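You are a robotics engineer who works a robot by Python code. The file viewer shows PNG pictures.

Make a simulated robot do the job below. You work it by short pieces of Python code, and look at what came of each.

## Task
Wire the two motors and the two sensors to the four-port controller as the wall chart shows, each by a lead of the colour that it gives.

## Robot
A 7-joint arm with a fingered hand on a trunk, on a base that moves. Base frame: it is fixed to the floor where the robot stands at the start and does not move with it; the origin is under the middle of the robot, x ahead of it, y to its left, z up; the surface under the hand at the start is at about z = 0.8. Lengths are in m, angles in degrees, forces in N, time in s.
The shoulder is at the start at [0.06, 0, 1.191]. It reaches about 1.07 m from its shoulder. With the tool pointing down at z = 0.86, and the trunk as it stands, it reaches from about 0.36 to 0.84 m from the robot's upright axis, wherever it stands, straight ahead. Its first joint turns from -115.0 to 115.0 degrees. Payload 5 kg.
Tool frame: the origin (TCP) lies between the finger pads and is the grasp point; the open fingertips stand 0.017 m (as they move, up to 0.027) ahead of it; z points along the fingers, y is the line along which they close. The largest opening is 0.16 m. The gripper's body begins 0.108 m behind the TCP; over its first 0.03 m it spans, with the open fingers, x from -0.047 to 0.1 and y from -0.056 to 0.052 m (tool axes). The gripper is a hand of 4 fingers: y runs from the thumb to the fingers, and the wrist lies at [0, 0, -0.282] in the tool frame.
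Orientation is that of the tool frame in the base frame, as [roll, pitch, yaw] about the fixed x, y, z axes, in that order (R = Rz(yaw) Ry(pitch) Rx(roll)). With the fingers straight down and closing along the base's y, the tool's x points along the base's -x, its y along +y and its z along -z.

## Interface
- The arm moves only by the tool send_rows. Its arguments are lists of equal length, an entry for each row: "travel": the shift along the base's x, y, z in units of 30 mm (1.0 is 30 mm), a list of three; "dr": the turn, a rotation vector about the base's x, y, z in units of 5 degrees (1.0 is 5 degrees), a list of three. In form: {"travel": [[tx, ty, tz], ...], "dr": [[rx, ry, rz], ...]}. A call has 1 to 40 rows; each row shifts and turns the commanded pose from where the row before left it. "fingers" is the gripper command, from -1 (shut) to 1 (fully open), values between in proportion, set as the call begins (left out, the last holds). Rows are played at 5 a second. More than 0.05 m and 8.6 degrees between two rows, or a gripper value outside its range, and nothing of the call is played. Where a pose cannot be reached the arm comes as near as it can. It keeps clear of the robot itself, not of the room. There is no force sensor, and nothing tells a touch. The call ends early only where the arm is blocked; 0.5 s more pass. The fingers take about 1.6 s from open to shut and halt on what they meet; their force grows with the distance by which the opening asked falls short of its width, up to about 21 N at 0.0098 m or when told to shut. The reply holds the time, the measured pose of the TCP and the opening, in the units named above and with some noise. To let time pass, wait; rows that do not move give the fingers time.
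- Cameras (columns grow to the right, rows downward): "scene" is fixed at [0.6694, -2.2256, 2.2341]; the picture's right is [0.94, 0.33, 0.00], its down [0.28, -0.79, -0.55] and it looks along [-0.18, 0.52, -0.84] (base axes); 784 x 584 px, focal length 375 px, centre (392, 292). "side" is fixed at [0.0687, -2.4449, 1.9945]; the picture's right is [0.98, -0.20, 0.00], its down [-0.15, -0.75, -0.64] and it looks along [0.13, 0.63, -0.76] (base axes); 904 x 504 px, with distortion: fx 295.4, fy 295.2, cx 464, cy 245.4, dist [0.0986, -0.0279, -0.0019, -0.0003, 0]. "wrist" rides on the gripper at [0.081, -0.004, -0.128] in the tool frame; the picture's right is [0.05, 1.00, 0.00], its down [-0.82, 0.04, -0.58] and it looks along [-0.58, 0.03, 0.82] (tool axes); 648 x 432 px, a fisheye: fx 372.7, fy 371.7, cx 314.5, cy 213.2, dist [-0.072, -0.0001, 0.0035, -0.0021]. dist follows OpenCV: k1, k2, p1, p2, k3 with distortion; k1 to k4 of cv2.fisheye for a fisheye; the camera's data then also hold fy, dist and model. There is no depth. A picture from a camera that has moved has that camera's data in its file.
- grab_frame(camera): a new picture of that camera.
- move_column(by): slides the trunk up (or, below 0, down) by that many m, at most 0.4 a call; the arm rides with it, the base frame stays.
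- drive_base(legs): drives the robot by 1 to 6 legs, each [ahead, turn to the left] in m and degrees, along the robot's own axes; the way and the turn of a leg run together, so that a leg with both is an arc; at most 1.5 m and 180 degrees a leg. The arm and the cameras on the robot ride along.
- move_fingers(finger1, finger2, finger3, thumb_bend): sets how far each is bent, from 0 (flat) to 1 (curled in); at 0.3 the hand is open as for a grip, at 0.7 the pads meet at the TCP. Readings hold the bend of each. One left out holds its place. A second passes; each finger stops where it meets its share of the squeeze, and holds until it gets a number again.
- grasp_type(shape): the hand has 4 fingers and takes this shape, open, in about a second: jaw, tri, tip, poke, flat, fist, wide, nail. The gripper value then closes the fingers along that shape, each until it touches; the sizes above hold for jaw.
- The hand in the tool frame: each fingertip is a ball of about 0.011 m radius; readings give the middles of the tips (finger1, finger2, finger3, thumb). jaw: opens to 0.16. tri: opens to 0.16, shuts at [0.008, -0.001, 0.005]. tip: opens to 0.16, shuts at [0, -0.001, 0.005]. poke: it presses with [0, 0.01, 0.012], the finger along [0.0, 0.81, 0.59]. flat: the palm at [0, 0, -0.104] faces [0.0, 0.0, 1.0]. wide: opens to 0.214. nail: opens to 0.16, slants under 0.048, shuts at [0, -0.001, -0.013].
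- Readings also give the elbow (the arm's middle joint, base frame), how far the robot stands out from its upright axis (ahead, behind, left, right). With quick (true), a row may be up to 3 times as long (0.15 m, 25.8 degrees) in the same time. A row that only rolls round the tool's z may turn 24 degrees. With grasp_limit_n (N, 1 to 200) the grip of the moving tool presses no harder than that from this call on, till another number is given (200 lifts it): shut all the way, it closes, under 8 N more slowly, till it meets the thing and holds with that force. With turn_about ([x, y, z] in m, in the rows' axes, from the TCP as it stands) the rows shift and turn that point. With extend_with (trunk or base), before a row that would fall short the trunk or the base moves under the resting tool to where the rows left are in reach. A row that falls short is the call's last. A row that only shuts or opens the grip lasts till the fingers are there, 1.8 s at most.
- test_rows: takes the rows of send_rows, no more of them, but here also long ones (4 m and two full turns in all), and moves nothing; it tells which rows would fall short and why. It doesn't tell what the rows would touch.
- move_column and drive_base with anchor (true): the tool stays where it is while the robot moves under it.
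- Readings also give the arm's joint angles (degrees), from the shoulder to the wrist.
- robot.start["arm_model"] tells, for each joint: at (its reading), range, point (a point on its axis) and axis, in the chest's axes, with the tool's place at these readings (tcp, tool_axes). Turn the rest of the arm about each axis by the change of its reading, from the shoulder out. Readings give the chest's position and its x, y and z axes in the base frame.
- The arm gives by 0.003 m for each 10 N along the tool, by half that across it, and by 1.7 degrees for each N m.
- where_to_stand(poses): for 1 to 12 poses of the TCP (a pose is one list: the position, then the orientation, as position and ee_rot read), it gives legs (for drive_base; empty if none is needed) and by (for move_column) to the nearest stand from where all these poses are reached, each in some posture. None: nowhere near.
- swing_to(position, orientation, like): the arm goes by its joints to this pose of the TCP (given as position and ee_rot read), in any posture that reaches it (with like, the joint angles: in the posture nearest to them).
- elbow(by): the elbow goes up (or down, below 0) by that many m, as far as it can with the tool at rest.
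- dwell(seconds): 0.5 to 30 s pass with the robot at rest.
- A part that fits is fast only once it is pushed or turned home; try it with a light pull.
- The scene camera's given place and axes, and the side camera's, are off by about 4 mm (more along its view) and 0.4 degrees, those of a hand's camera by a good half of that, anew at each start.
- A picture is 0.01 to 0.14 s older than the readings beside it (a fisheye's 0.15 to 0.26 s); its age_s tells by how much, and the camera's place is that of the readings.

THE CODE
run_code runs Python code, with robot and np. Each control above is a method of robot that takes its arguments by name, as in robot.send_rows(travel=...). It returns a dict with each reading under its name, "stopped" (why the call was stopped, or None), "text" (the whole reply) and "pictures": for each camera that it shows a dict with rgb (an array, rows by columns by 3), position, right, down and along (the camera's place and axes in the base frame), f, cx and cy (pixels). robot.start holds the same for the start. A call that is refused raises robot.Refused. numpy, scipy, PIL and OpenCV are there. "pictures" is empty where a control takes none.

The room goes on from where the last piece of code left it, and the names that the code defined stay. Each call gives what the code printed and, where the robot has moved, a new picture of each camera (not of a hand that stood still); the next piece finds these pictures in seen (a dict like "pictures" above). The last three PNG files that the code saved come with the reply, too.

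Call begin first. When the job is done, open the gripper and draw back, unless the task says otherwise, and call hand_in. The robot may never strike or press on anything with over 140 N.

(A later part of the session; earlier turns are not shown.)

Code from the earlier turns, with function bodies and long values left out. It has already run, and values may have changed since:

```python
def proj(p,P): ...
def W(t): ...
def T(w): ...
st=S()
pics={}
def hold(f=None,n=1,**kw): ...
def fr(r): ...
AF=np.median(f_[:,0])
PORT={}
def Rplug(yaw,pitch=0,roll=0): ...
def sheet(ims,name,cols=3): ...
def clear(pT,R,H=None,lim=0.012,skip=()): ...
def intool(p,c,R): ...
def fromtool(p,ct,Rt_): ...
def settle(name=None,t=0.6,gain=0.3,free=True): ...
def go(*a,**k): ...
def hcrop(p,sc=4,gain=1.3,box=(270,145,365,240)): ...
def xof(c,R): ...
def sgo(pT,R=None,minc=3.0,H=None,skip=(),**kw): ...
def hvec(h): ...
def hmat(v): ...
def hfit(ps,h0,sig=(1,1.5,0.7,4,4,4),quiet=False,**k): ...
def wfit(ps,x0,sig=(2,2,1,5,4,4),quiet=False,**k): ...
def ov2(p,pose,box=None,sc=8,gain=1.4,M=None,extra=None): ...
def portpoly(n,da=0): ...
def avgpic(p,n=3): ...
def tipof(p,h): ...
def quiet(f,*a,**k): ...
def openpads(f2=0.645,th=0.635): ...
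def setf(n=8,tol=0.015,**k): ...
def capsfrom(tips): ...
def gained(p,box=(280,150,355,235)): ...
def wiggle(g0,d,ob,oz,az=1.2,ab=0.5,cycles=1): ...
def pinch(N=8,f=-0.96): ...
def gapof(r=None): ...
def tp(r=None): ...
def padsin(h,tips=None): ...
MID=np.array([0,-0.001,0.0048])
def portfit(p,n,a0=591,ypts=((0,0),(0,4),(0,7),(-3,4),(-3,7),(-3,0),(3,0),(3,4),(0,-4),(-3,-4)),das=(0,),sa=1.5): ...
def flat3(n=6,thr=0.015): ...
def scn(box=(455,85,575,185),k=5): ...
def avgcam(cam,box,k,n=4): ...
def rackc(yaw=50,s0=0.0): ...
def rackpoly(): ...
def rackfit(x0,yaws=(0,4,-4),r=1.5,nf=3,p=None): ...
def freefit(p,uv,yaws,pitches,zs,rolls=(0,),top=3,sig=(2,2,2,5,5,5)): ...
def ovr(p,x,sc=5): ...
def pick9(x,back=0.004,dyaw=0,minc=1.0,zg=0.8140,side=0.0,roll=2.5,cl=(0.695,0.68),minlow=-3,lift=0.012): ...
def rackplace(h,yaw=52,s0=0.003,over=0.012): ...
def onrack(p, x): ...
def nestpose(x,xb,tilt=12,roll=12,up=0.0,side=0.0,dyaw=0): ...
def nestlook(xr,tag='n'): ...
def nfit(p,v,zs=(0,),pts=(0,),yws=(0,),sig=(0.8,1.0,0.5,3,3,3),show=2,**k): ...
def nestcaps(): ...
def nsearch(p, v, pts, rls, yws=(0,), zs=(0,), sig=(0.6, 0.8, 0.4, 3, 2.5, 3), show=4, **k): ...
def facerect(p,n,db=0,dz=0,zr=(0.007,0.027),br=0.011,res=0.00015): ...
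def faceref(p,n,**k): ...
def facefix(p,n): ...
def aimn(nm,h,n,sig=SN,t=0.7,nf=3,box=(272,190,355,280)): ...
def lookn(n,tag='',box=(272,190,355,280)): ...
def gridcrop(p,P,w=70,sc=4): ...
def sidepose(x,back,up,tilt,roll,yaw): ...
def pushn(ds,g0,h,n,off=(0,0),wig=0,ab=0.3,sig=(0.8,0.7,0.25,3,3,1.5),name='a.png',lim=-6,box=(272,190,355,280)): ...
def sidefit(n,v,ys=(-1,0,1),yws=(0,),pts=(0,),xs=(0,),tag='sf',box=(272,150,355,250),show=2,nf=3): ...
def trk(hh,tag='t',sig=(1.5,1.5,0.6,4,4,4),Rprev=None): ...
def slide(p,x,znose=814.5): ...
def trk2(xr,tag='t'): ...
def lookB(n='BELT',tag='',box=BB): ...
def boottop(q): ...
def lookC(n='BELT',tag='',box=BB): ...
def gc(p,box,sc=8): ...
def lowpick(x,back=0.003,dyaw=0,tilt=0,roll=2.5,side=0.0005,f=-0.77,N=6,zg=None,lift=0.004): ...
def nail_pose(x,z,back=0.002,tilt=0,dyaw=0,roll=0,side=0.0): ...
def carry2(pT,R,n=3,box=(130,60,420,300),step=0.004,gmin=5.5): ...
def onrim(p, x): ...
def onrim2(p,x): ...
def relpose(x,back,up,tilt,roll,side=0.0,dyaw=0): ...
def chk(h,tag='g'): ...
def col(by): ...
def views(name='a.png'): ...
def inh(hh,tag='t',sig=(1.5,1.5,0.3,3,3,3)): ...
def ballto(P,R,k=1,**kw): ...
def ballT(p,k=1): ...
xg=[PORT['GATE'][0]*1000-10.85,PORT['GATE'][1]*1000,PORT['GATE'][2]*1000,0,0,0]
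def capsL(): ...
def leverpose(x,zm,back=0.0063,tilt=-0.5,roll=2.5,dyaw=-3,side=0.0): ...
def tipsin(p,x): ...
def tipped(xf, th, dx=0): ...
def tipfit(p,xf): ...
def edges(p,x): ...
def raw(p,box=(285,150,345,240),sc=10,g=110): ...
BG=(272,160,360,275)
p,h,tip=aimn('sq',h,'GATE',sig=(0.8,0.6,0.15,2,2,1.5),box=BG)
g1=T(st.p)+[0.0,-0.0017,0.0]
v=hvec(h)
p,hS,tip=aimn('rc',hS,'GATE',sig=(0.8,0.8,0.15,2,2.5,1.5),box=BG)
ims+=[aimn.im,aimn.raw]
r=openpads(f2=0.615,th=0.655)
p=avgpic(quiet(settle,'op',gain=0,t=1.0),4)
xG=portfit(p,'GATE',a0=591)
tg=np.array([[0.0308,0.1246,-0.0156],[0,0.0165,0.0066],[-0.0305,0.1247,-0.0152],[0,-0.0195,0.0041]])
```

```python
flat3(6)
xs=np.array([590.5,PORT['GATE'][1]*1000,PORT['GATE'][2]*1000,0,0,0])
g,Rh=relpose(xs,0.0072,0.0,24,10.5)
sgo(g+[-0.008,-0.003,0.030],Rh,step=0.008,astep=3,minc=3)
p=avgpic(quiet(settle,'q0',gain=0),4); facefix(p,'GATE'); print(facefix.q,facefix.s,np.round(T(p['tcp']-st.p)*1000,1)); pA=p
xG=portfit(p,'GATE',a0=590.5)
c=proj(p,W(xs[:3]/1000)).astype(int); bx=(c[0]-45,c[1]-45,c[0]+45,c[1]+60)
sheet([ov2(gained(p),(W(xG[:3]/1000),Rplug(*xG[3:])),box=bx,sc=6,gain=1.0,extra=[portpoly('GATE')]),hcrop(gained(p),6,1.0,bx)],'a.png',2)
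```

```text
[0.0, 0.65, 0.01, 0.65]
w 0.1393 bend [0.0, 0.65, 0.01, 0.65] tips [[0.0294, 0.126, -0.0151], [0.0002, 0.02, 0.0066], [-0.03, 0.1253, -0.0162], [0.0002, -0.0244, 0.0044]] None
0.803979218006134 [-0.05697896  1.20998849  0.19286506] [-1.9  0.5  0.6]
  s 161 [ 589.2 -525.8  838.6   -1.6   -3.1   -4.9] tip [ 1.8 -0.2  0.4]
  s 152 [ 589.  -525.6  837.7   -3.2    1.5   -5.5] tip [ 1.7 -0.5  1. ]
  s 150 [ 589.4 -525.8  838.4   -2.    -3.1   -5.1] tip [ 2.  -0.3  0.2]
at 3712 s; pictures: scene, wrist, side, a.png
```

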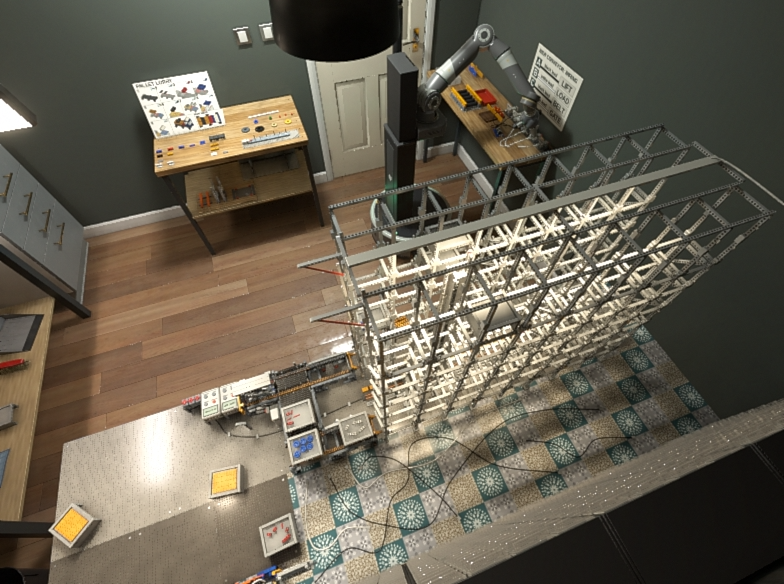

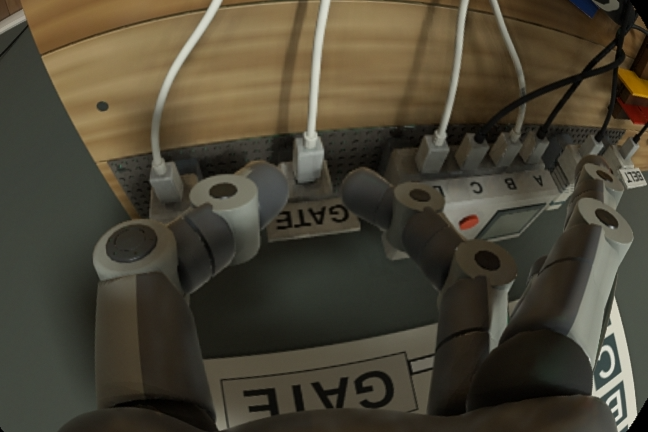

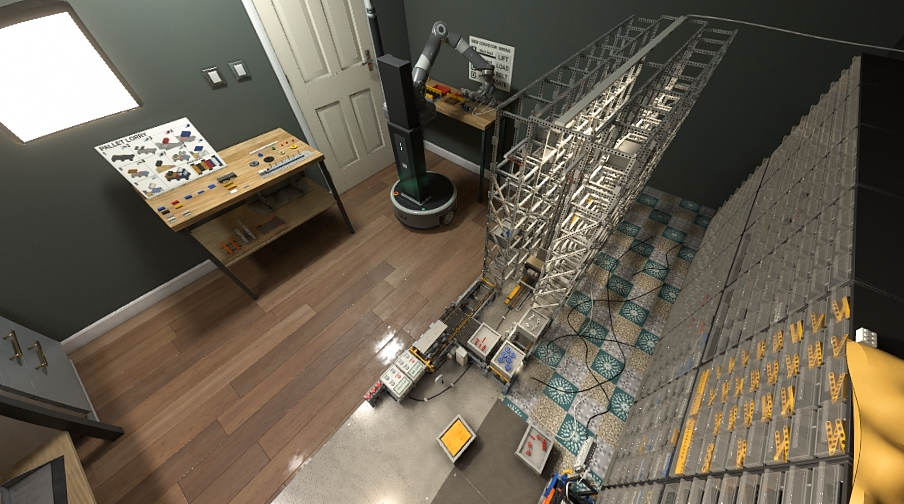

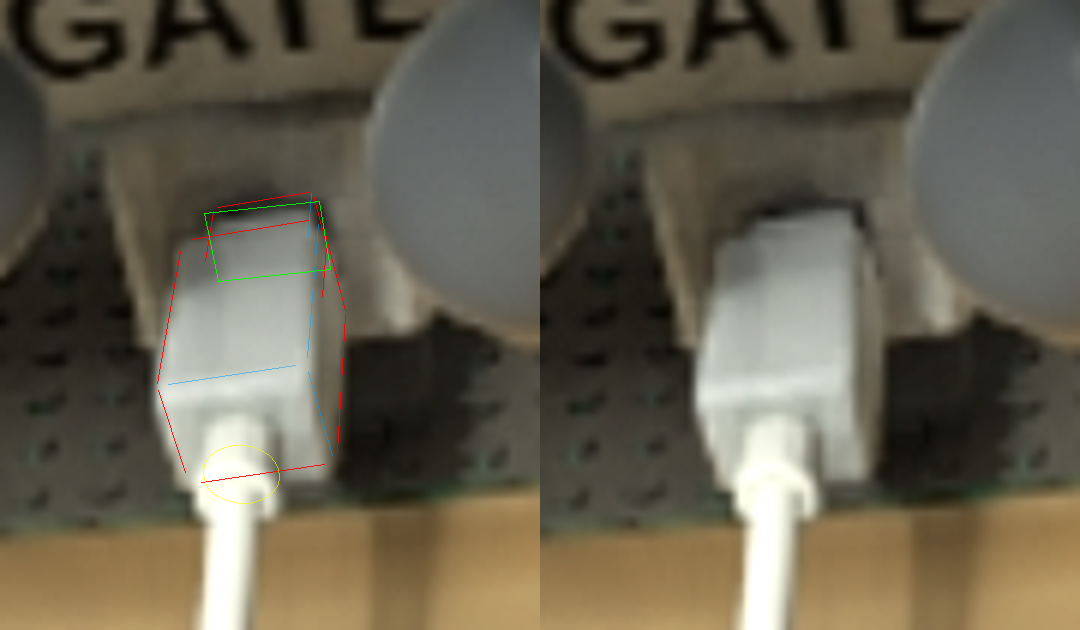

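```python
pO=pics['op']; pO=avgpic(pO,1) if False else pO
xs=wfit([gained(pA)],[589.9,-525.9,836.8,-1.5,1.5,0],sig=(0.7,0.3,0.3,1,1.2,0.8),amin=AF-0.001,srs=(1.5,1.2))
xs=np.array([xs[0],xs[1],xs[2],0,0,0])
g,Rh=relpose(xs,0.007,0.0,24,10.5,side=0.0004); e0=np.array([-0.0015,0.0007,0.0005])
sgo(g-e0+[-0.003,-0.002,0.012],Rh,step=0.005,minc=3); sgo(g-e0,Rh,step=0.003,minc=3)
for k in range(3):
    p=avgpic(quiet(settle,'q0',gain=0),3); facefix(p,'GATE'); e=g-T(p['tcp']); print('err',np.round(e*1000,2),'q %.2f'%facefix.q,'true-cmd',np.round(T(p['tcp']-st.p)*1000,2))
    if np.abs(e).max()<0.0006: break
    go(T(st.p)+np.clip(e*0.8,-0.002,0.002),step=0.002)
xG=wfit([gained(p)],[xs[0],xs[1],xs[2],-1.5,1.5,0],sig=(0.7,0.3,0.3,1,1.2,0.8),amin=AF-0.001,srs=(1.5,1.2))
print(*padsin(intool(p,W(xG[:3]/1000),Rplug(*xG[3:]))))
bx=(262,150,365,270)
sheet([ov2(gained(p),(W(xG[:3]/1000),Rplug(*xG[3:])),box=bx,sc=6,gain=1.0,extra=[portpoly('GATE')]),hcrop(gained(p),6,1.0,bx)],'a.png',2)
```

```text
world abz,yaw,pitch,roll [ 589.96 -525.74  836.97   -2.41    1.39   -0.89] sd [0.36 0.07 0.26 0.4  0.89 0.71] n 35 med 0.22
err [-0.45 -1.24 -0.22] q 0.81 true-cmd [-1.05  1.94  0.72]
err [ 0.58  0.28 -0.35] q 0.82 true-cmd [-1.72  1.41  1.03]
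world abz,yaw,pitch,roll [ 590.05 -525.74  837.01   -2.39    0.89   -0.79] sd [0.42 0.07 0.26 0.38 0.96 0.7 ] n 27 med 0.24
[-7.9 20.7  2.8] [ -7.1 -23.2  -3.8]
at 3716 s; pictures: scene, wrist, side, a.png
```

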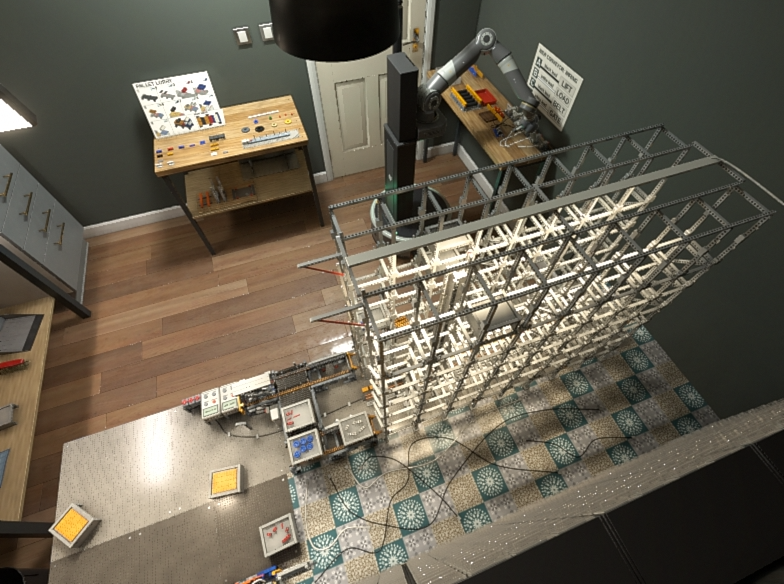

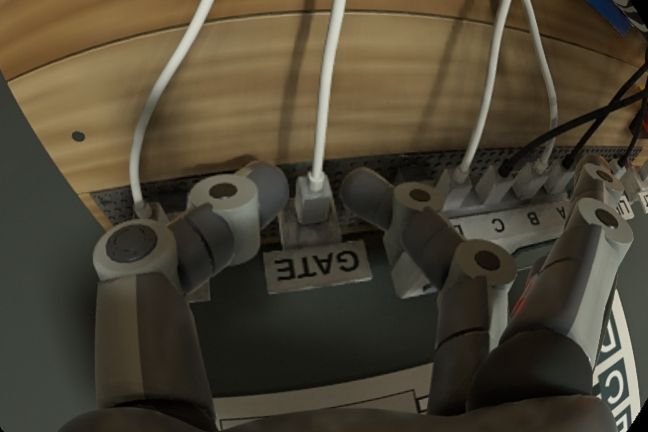

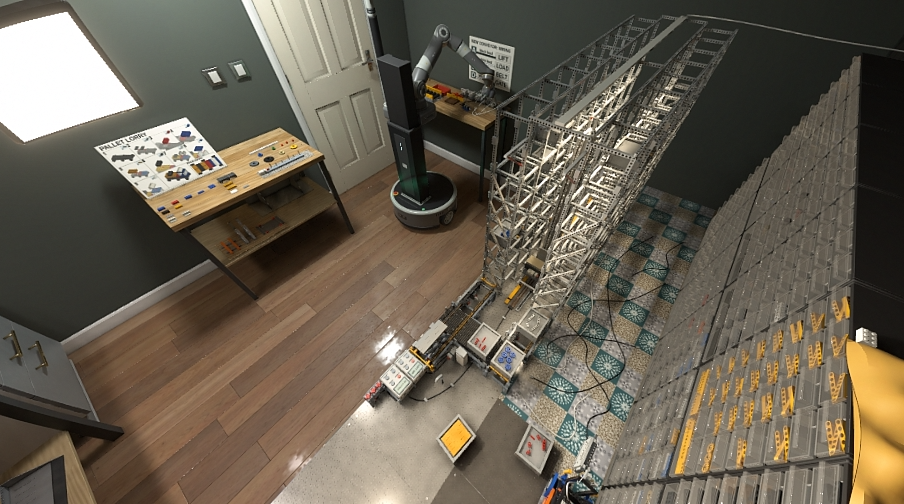

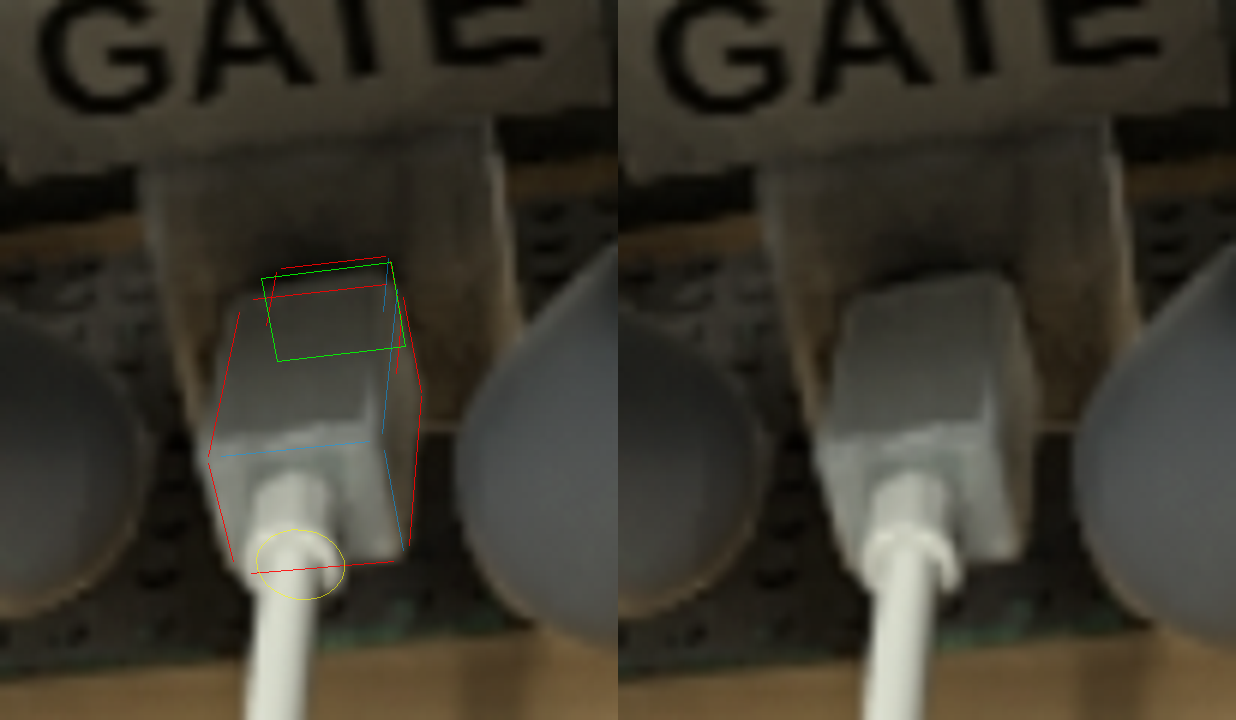

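```python
pinch(9); print(gapof())
p1=avgpic(quiet(settle,'q1',gain=0),3); facefix(p1,'GATE'); print('q %.2f'%facefix.q,'give',np.round(T(p1['tcp']-st.p)*1000,1),tp())
x1=wfit([gained(p1)],xG,sig=(0.7,0.4,0.3,1.5,1.2,1.2),amin=AF-0.001,srs=(2,1.5,1.2))
hG=intool(p1,W(x1[:3]/1000),Rplug(*x1[3:])); print(*padsin(hG),np.round(hvec(hG),1)); print(clear(T(p1['tcp'])+[0.007,0,0],st.R,capsfrom(st.last['fingertips'])))
sheet([ov2(gained(p1),(W(x1[:3]/1000),Rplug(*x1[3:])),box=bx,sc=6,gain=1.0,extra=[portpoly('GATE')]),hcrop(gained(p1),6,1.0,bx)],'a.png',2)
```

```text
w 0.0097 bend [0.15, 0.68, 0.14, 0.68] tips [[0.0302, 0.1083, -0.0044], [-0.0003, 0.0146, 0.0068], [-0.0302, 0.1112, -0.0039], [0.0002, -0.0169, 0.0043]] None
w 0.1139 bend [0.15, 0.68, 0.05, 0.68] tips [[0.0299, 0.1081, 0.0], [-0.0003, 0.0146, 0.0068], [-0.0299, 0.1223, -0.0125], [0.0002, -0.0169, 0.0043]] None
7.5
q 0.81 give [-2.1  1.7  0.6] f2 [14.6  6.8] th [-16.9   4.3] dist 31.6 ang 4.5 bend [0.15, 0.68, 0.02, 0.68]
world abz,yaw,pitch,roll [ 590.44 -525.03  837.39   -3.33    2.23   -1.53] sd [0.42 0.1  0.24 0.45 0.61 1.1 ] n 22 med 0.2
[-8.2 14.8  1.3] [ -8.1 -16.5  -3.1] [ -7.9  -0.5   7.8 -21.1  -2.7 -12. ]
{'f3/ctrl': 7.3, 'f3/buttons': 6.6, 'f2/GATE': 5.7, 'th/GATE': 4.6, 'f2/GATElab': 9.9, 'th/GATElab': 11.0, 'f2/GATEbody': 11.2, 'th/GATEbody': 10.2, 'f1/btC': 10.4}
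at 3724 s; pictures: scene, wrist, side, a.png
```

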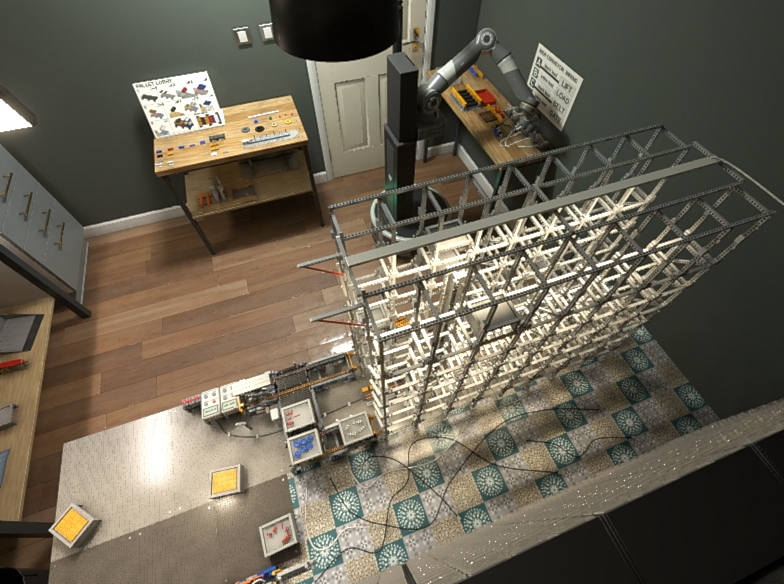

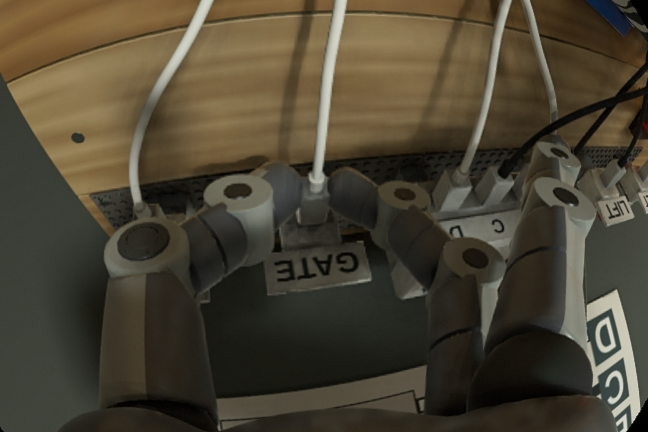

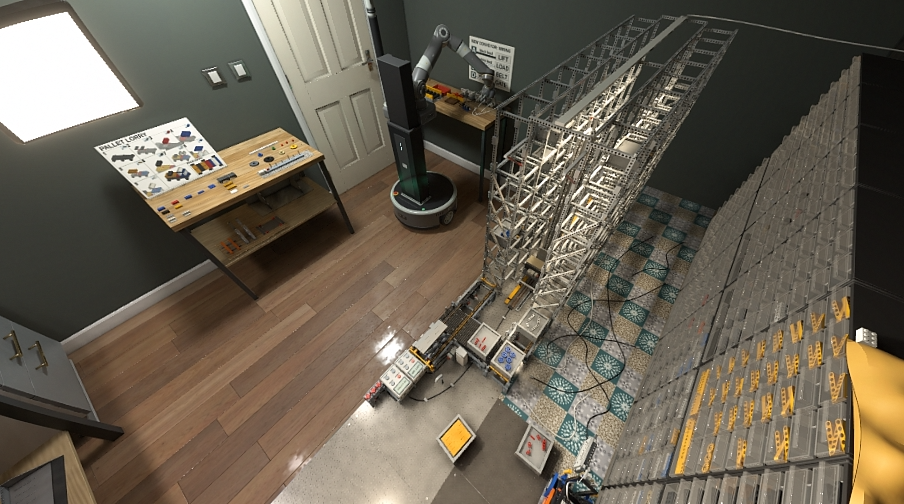

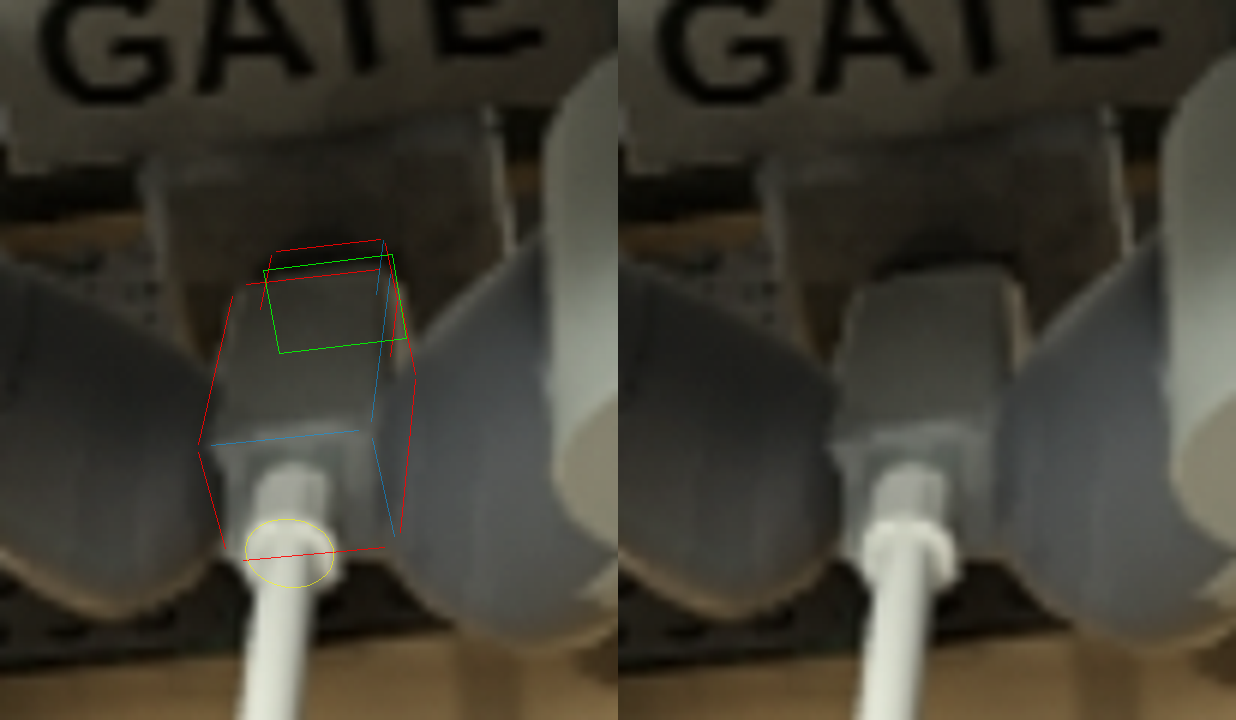

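```python
g0=T(st.p).copy(); ims=[]
def lookG(tag=''):
    global hG
    p=avgpic(quiet(settle,'lb',gain=0,t=0.6),3); facefix(p,'GATE'); p['give']=T(p['tcp']-st.p)*1000; q=gained(p)
    mid=(T(p['tcp']+p['Rt']@MID)-PORT['GATE'])*1000; p['mid']=mid
    hh=hfit([q],hG,sig=(1.0,0.6,0.15,1.5,1.5,0.7),amin=AF-0.001,quiet=True,srs=(3,2,1.5,1.2)); x=xof(*fromtool(p,*hh))
    print(tag,'give',np.round(p['give'],1),'mid',np.round(mid,1),'h',np.round(hvec(hh),1),'tip',np.round((tipof(p,hh)-PORT['GATE'])*1000,1),'ypr',np.round(x[3:],1),gapof(),'q %.2f'%facefix.q,st.last['bend'][2]); hG=hh
    lookG.im=ov2(q,(W(np.r_[0.59545,PORT['GATE'][1:]]),Rplug(0)),box=(275,155,355,255),sc=5,gain=1.0); lookG.raw=hcrop(q,5,1.0,(275,155,355,255)); return p
for d in (1.0,2.0,3.0,3.8,4.6):
    wiggle(g0,d,-0.9,-0.2,az=1.2,ab=0.5,cycles=1 if d<2.5 else 2); p=lookG(d); ims.append(lookG.im)
    if p['give'][0]<-5.6: break
sheet(ims+[lookG.raw],'a.png',3)
```

```text
1.0 give [-1.9  1.8  0.3] mid [-23.1  -0.   -0.8] h [ -7.9  -0.3   7.8 -20.2  -1.9 -12.2] tip [ 4.2 -0.3  0.8] ypr [-2.6  3.2 -1.7] 7.5 q 0.80 0.02
2.0 give [-2.5  1.7  0.5] mid [-22.7  -0.1  -0.6] h [ -7.8  -0.3   7.8 -20.1  -1.8 -12.4] tip [ 4.5 -0.3  1. ] ypr [-2.5  3.2 -2. ] 7.5 q 0.82 0.02
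3.0 give [-3.   1.4  0.4] mid [-22.2  -0.4  -0.7] h [ -7.7  -0.2   7.8 -19.8  -1.3 -12.6] tip [ 5.  -0.3  0.9] ypr [-2.   3.4 -2.1] 7.5 q 0.81 0.02
3.8 give [-3.1  1.1  0.6] mid [-21.5  -0.7  -0.5] h [ -7.4   0.    7.8 -21.   -0.3 -12.7] tip [ 5.4 -0.1  0.7] ypr [-0.9  2.5 -2.4] 7.5 q 0.82 0.02
4.6 give [-3.4  0.9  0.1] mid [-21.   -0.9  -1. ] h [ -7.3   0.2   7.8 -20.    0.2 -12.8] tip [5.8 0.  0.5] ypr [-0.4  3.6 -2.4] 7.5 q 0.80 0.02
at 3746 s; pictures: scene, wrist, side, a.png
```

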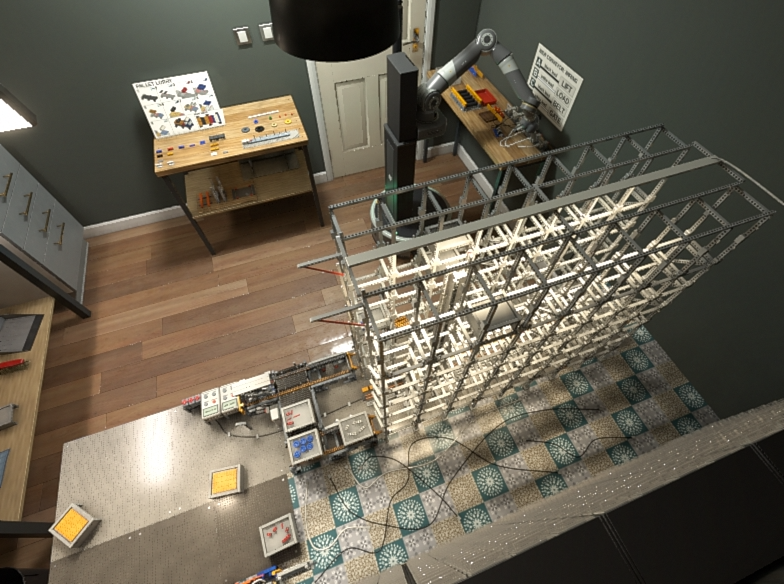

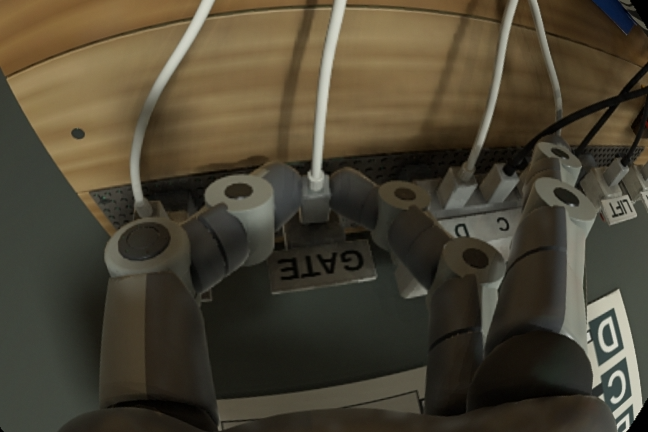

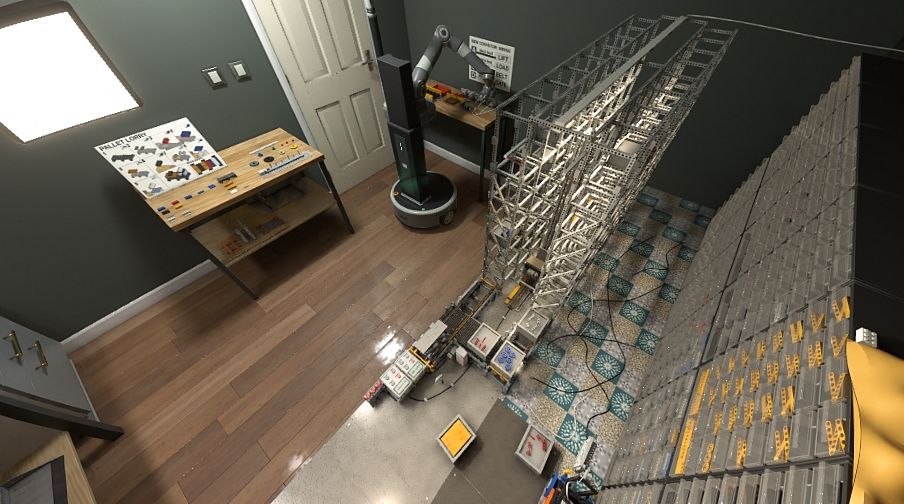

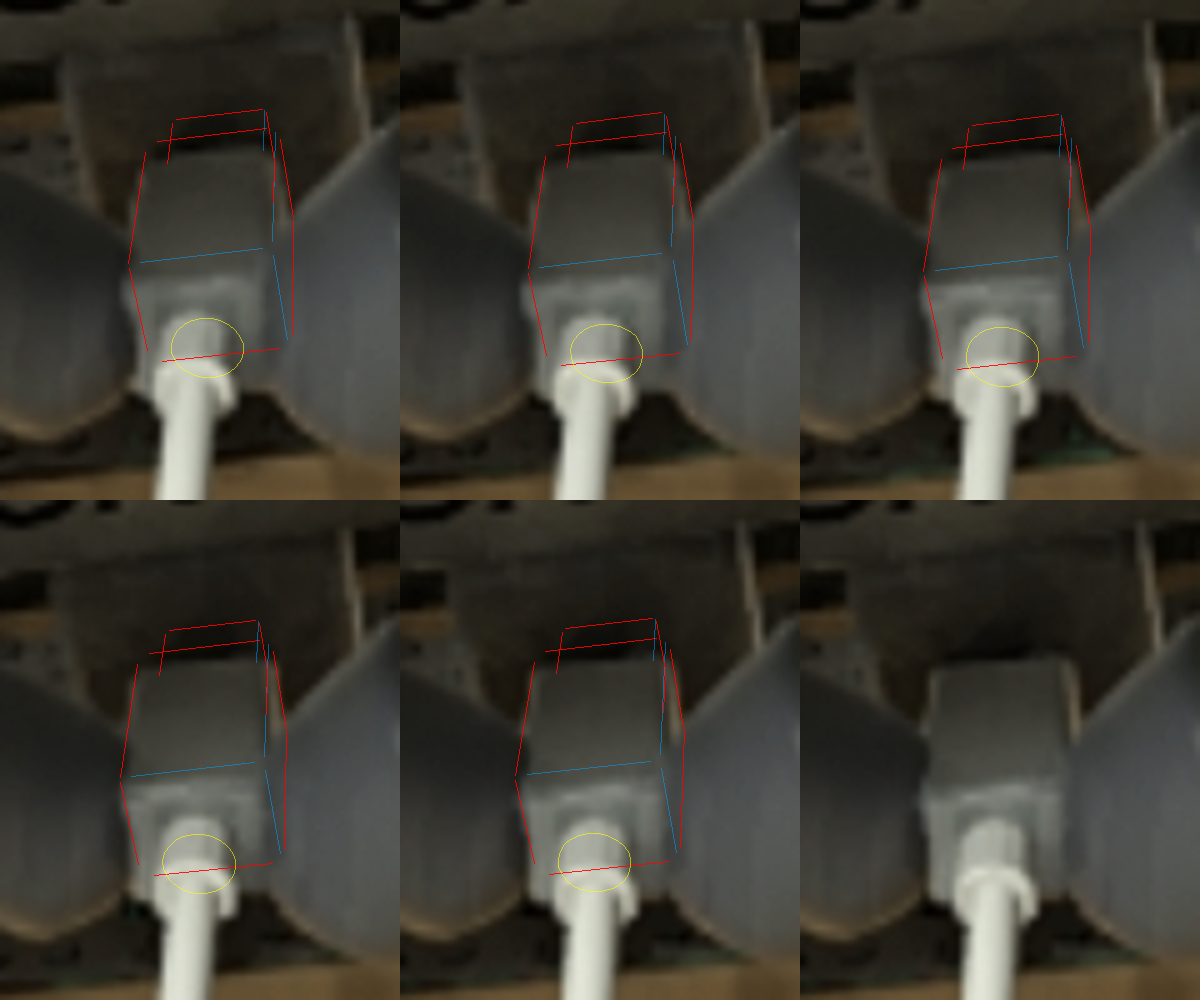

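```python
ims=[]
for d in (5.3,6.0,6.7,7.4,8.1):
    wiggle(g0,d,-0.6,0.6,az=1.3,ab=0.5,cycles=2); p=lookG(d); ims.append(lookG.im)
    if p['give'][0]<-5.8 or p['mid'][0]>-16.3: break
sheet(ims+[lookG.raw],'a.png',3)
```

```text
5.3 give [-3.4  0.7  0.4] mid [-20.3  -0.8   0. ] h [ -7.2  -0.    7.8 -21.1  -0.5 -12.8] tip [ 6.4 -0.2  1.1] ypr [-1.   2.3 -2.4] 7.5 q 0.82 0.02
6.0 give [-3.   0.5 -0.9] mid [-19.2  -1.   -1.2] h [ -7.1   0.2   7.8 -20.    0.1 -12.8] tip [ 7.4 -0.1  0.3] ypr [-0.6  3.6 -2.4] 7.5 q 0.80 0.02
6.7 give [-2.7  0.5 -0.9] mid [-18.2  -1.   -1.2] h [ -7.    0.2   7.8 -19.3   0.2 -12.8] tip [ 8.3 -0.1  0.6] ypr [-0.7  4.4 -2.5] 7.5 q 0.81 0.02
7.4 give [-3.2  0.6 -0.1] mid [-18.   -0.9  -0.4] h [ -7.3   0.1   7.8 -19.3  -0.2 -12.8] tip [ 8.8 -0.2  1.4] ypr [-1.1  4.2 -2.4] 7.5 q 0.82 0.02
8.1 give [-2.6  0.7 -1.3] mid [-16.7  -0.9  -1.6] h [ -7.    0.2   7.8 -19.1  -0.  -12.8] tip [9.8 0.  0.2] ypr [-0.9  4.5 -2.4] 7.5 q 0.82 0.02
at 3773 s; pictures: scene, wrist, side, a.png
```

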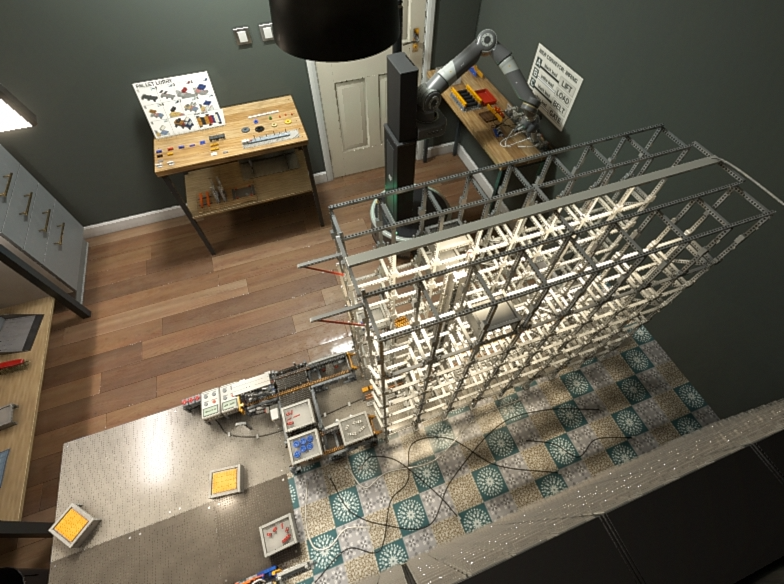

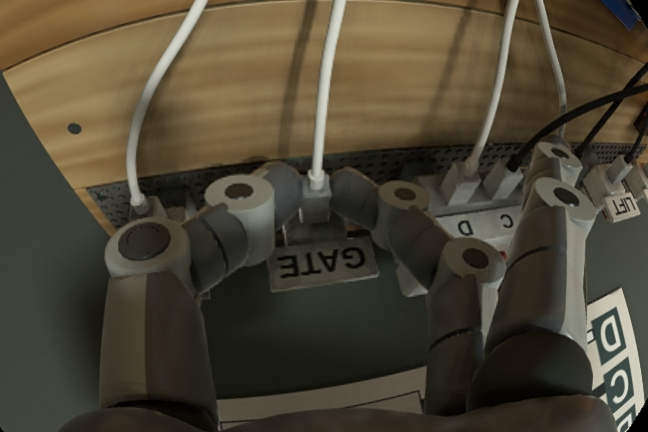

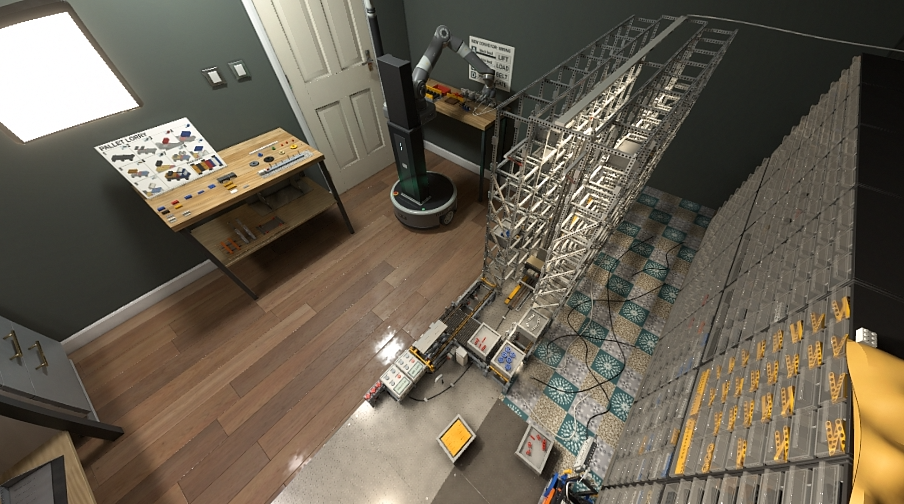

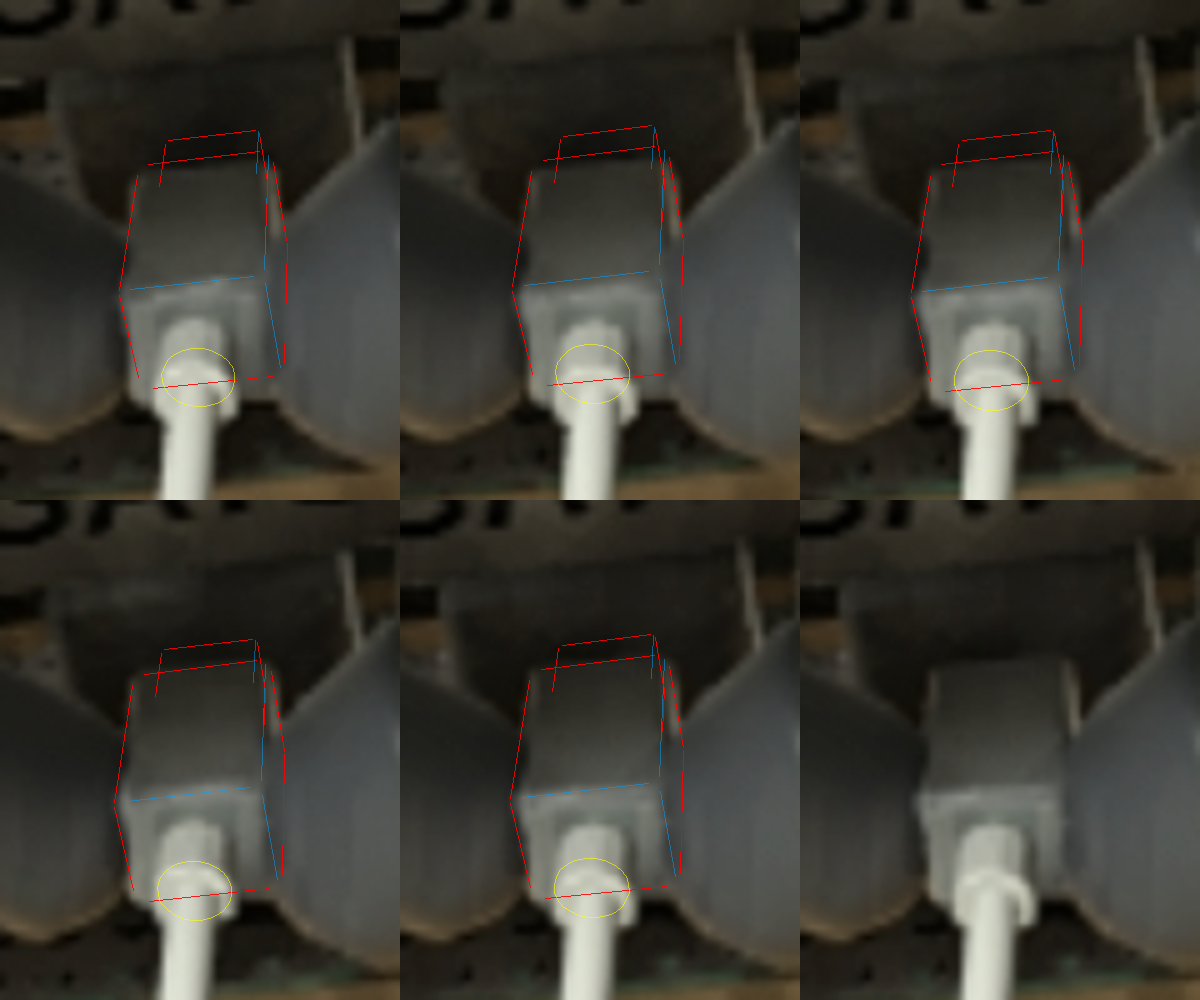

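```python
ims=[]
for d in (8.8,9.5,10.2,10.9):
    wiggle(g0,d,-0.5,1.0,az=1.1,ab=0.5,cycles=1); p=lookG(d); ims.append(lookG.im)
    if p['give'][0]<-5.0 or p['mid'][0]>-15.0: break
sheet(ims+[lookG.raw],'a.png',3)
```

```text
8.8 give [-2.7  0.5 -1.4] mid [-16.1  -0.9  -1.3] h [ -7.    0.3   7.8 -19.1   0.2 -12.8] tip [10.4  0.2  0.5] ypr [-0.7  4.5 -2.5] 7.5 q 0.81 0.02
9.5 give [-3.2  0.5 -1.2] mid [-15.9  -0.9  -1.2] h [ -7.    0.3   7.8 -19.1   0.1 -12.8] tip [10.6  0.1  0.6] ypr [-0.7  4.5 -2.4] 7.5 q 0.81 0.02
10.2 give [-3.8  0.  -1.2] mid [-15.8  -1.4  -1.2] h [ -6.9   0.6   7.8 -18.9   0.6 -12.9] tip [10.6  0.1  0.7] ypr [-0.2  4.7 -2.5] 7.1 q 0.80 0.02
10.9 give [-3.7  0.1 -1.2] mid [-15.1  -1.3  -1.1] h [ -6.5   0.6   7.8 -18.7   0.3 -12.9] tip [11.   0.   0.6] ypr [-0.6  4.9 -2.5] 7.1 q 0.80 0.02
at 3784 s; pictures: scene, wrist, side, a.png
```

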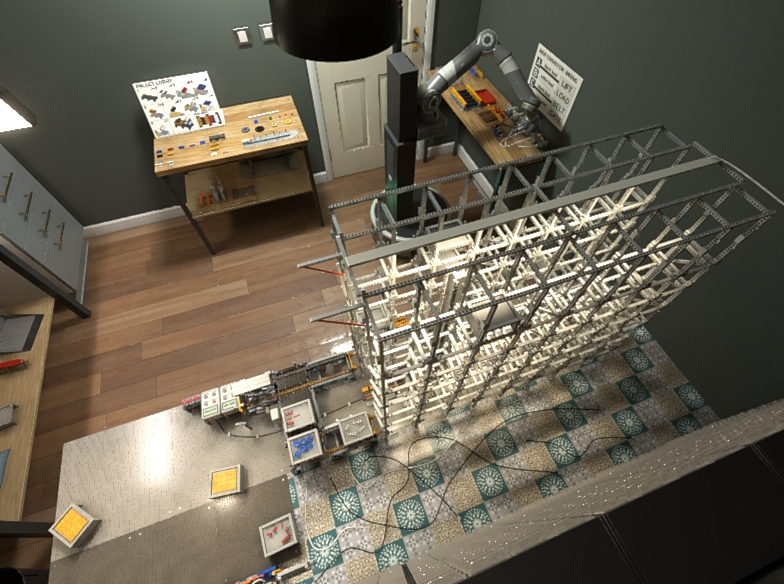

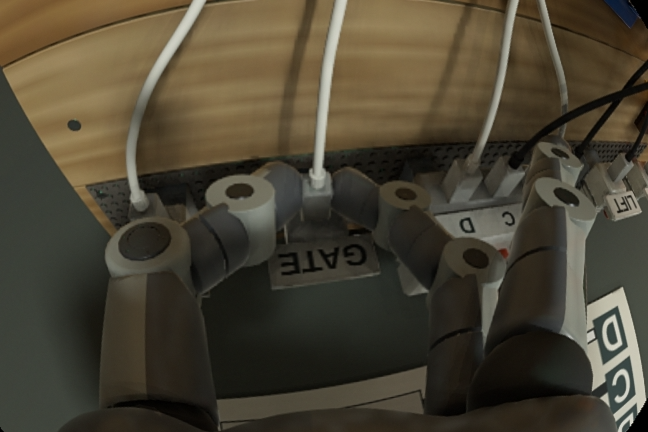

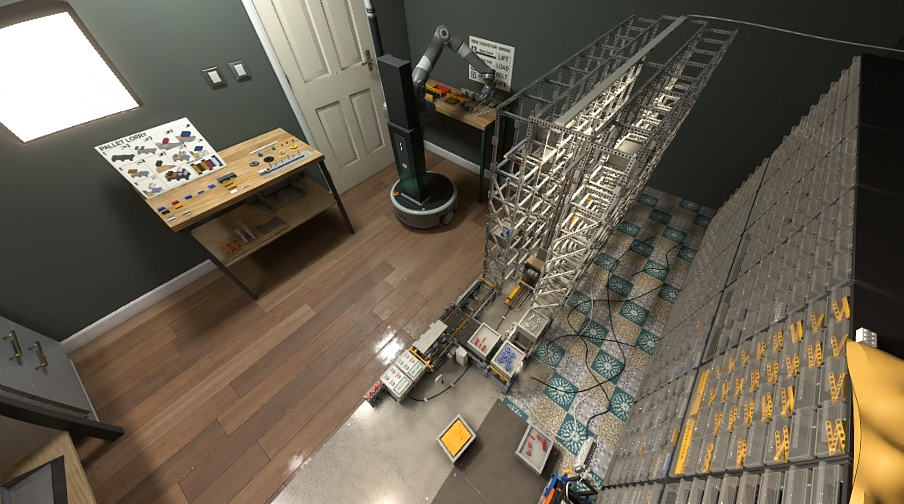

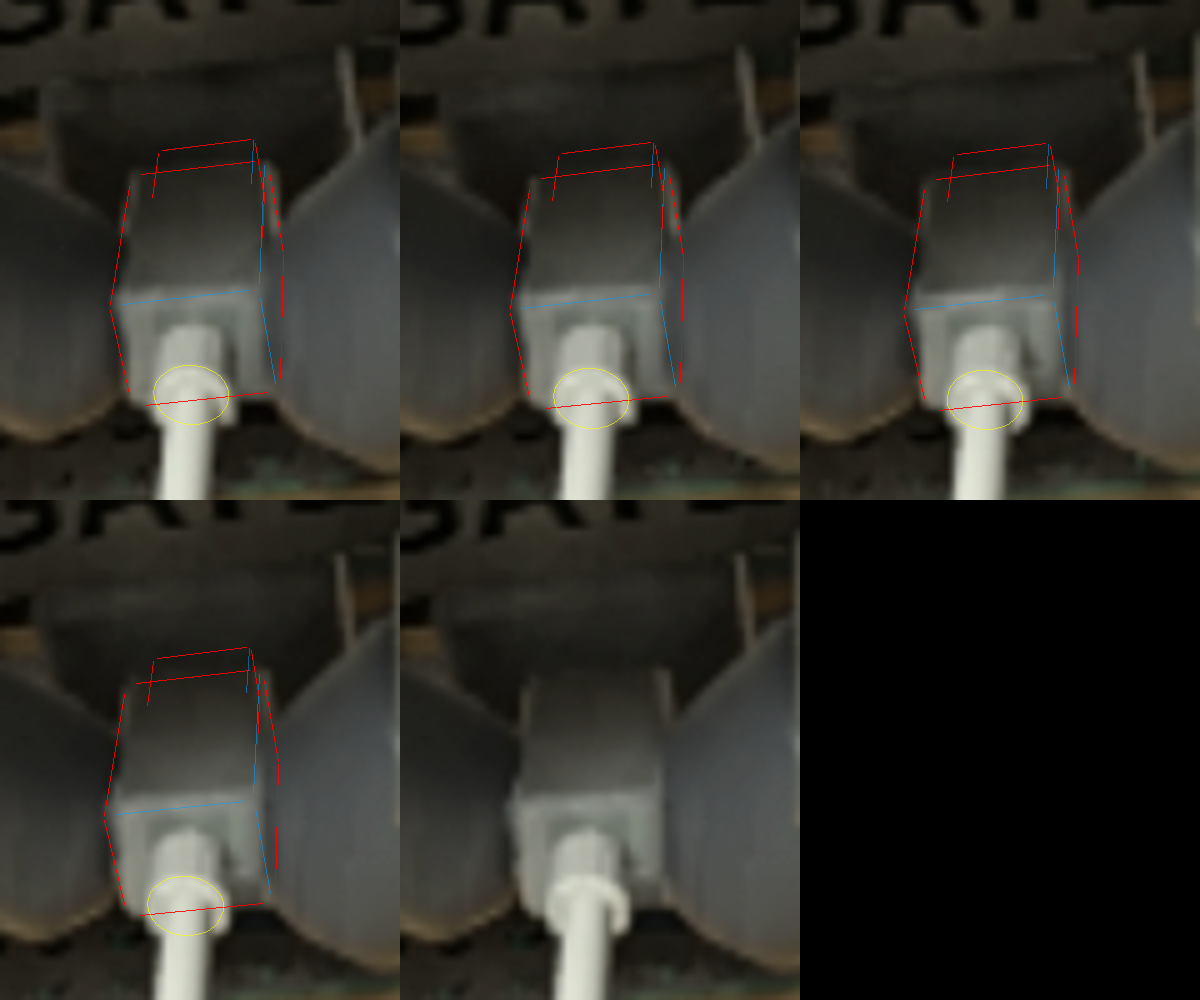

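```python
ims=[]
for d in (9.0,7.6,10.8,9.3):
    go(g0+np.array([d,-0.4,0.8])/1000,step=0.0007); p=lookG(d); ims.append(lookG.im)
sheet(ims,'a.png',4)
```

```text
9.0 give [-2.1  0.1 -0.9] mid [-15.3  -1.2  -1. ] h [ -6.8   0.5   7.8 -18.7   0.2 -12.8] tip [11.  -0.1  0.9] ypr [-0.8  4.9 -2.4] 7.1 q 0.80 0.02
7.6 give [-1.6 -0.  -0.6] mid [-16.2  -1.3  -0.7] h [ -6.9   0.5   7.8 -18.8   0.1 -12.8] tip [10.3 -0.2  1.3] ypr [-0.9  5.  -2.4] 7.1 q 0.80 0.02
10.8 give [-4.1  0.1 -0.7] mid [-15.5  -1.2  -0.8] h [ -6.5   0.4   7.8 -18.5  -0.  -12.8] tip [10.6 -0.1  1. ] ypr [-1.   5.  -2.4] 7.1 q 0.81 0.02
9.3 give [-2.9  0.1 -0.6] mid [-15.8  -1.2  -0.8] h [ -6.8   0.4   7.8 -18.6   0.2 -12.8] tip [10.5 -0.1  1.2] ypr [-0.9  5.  -2.4] 7.1 q 0.81 0.02
at 3789 s; pictures: scene, wrist, side, a.png
```

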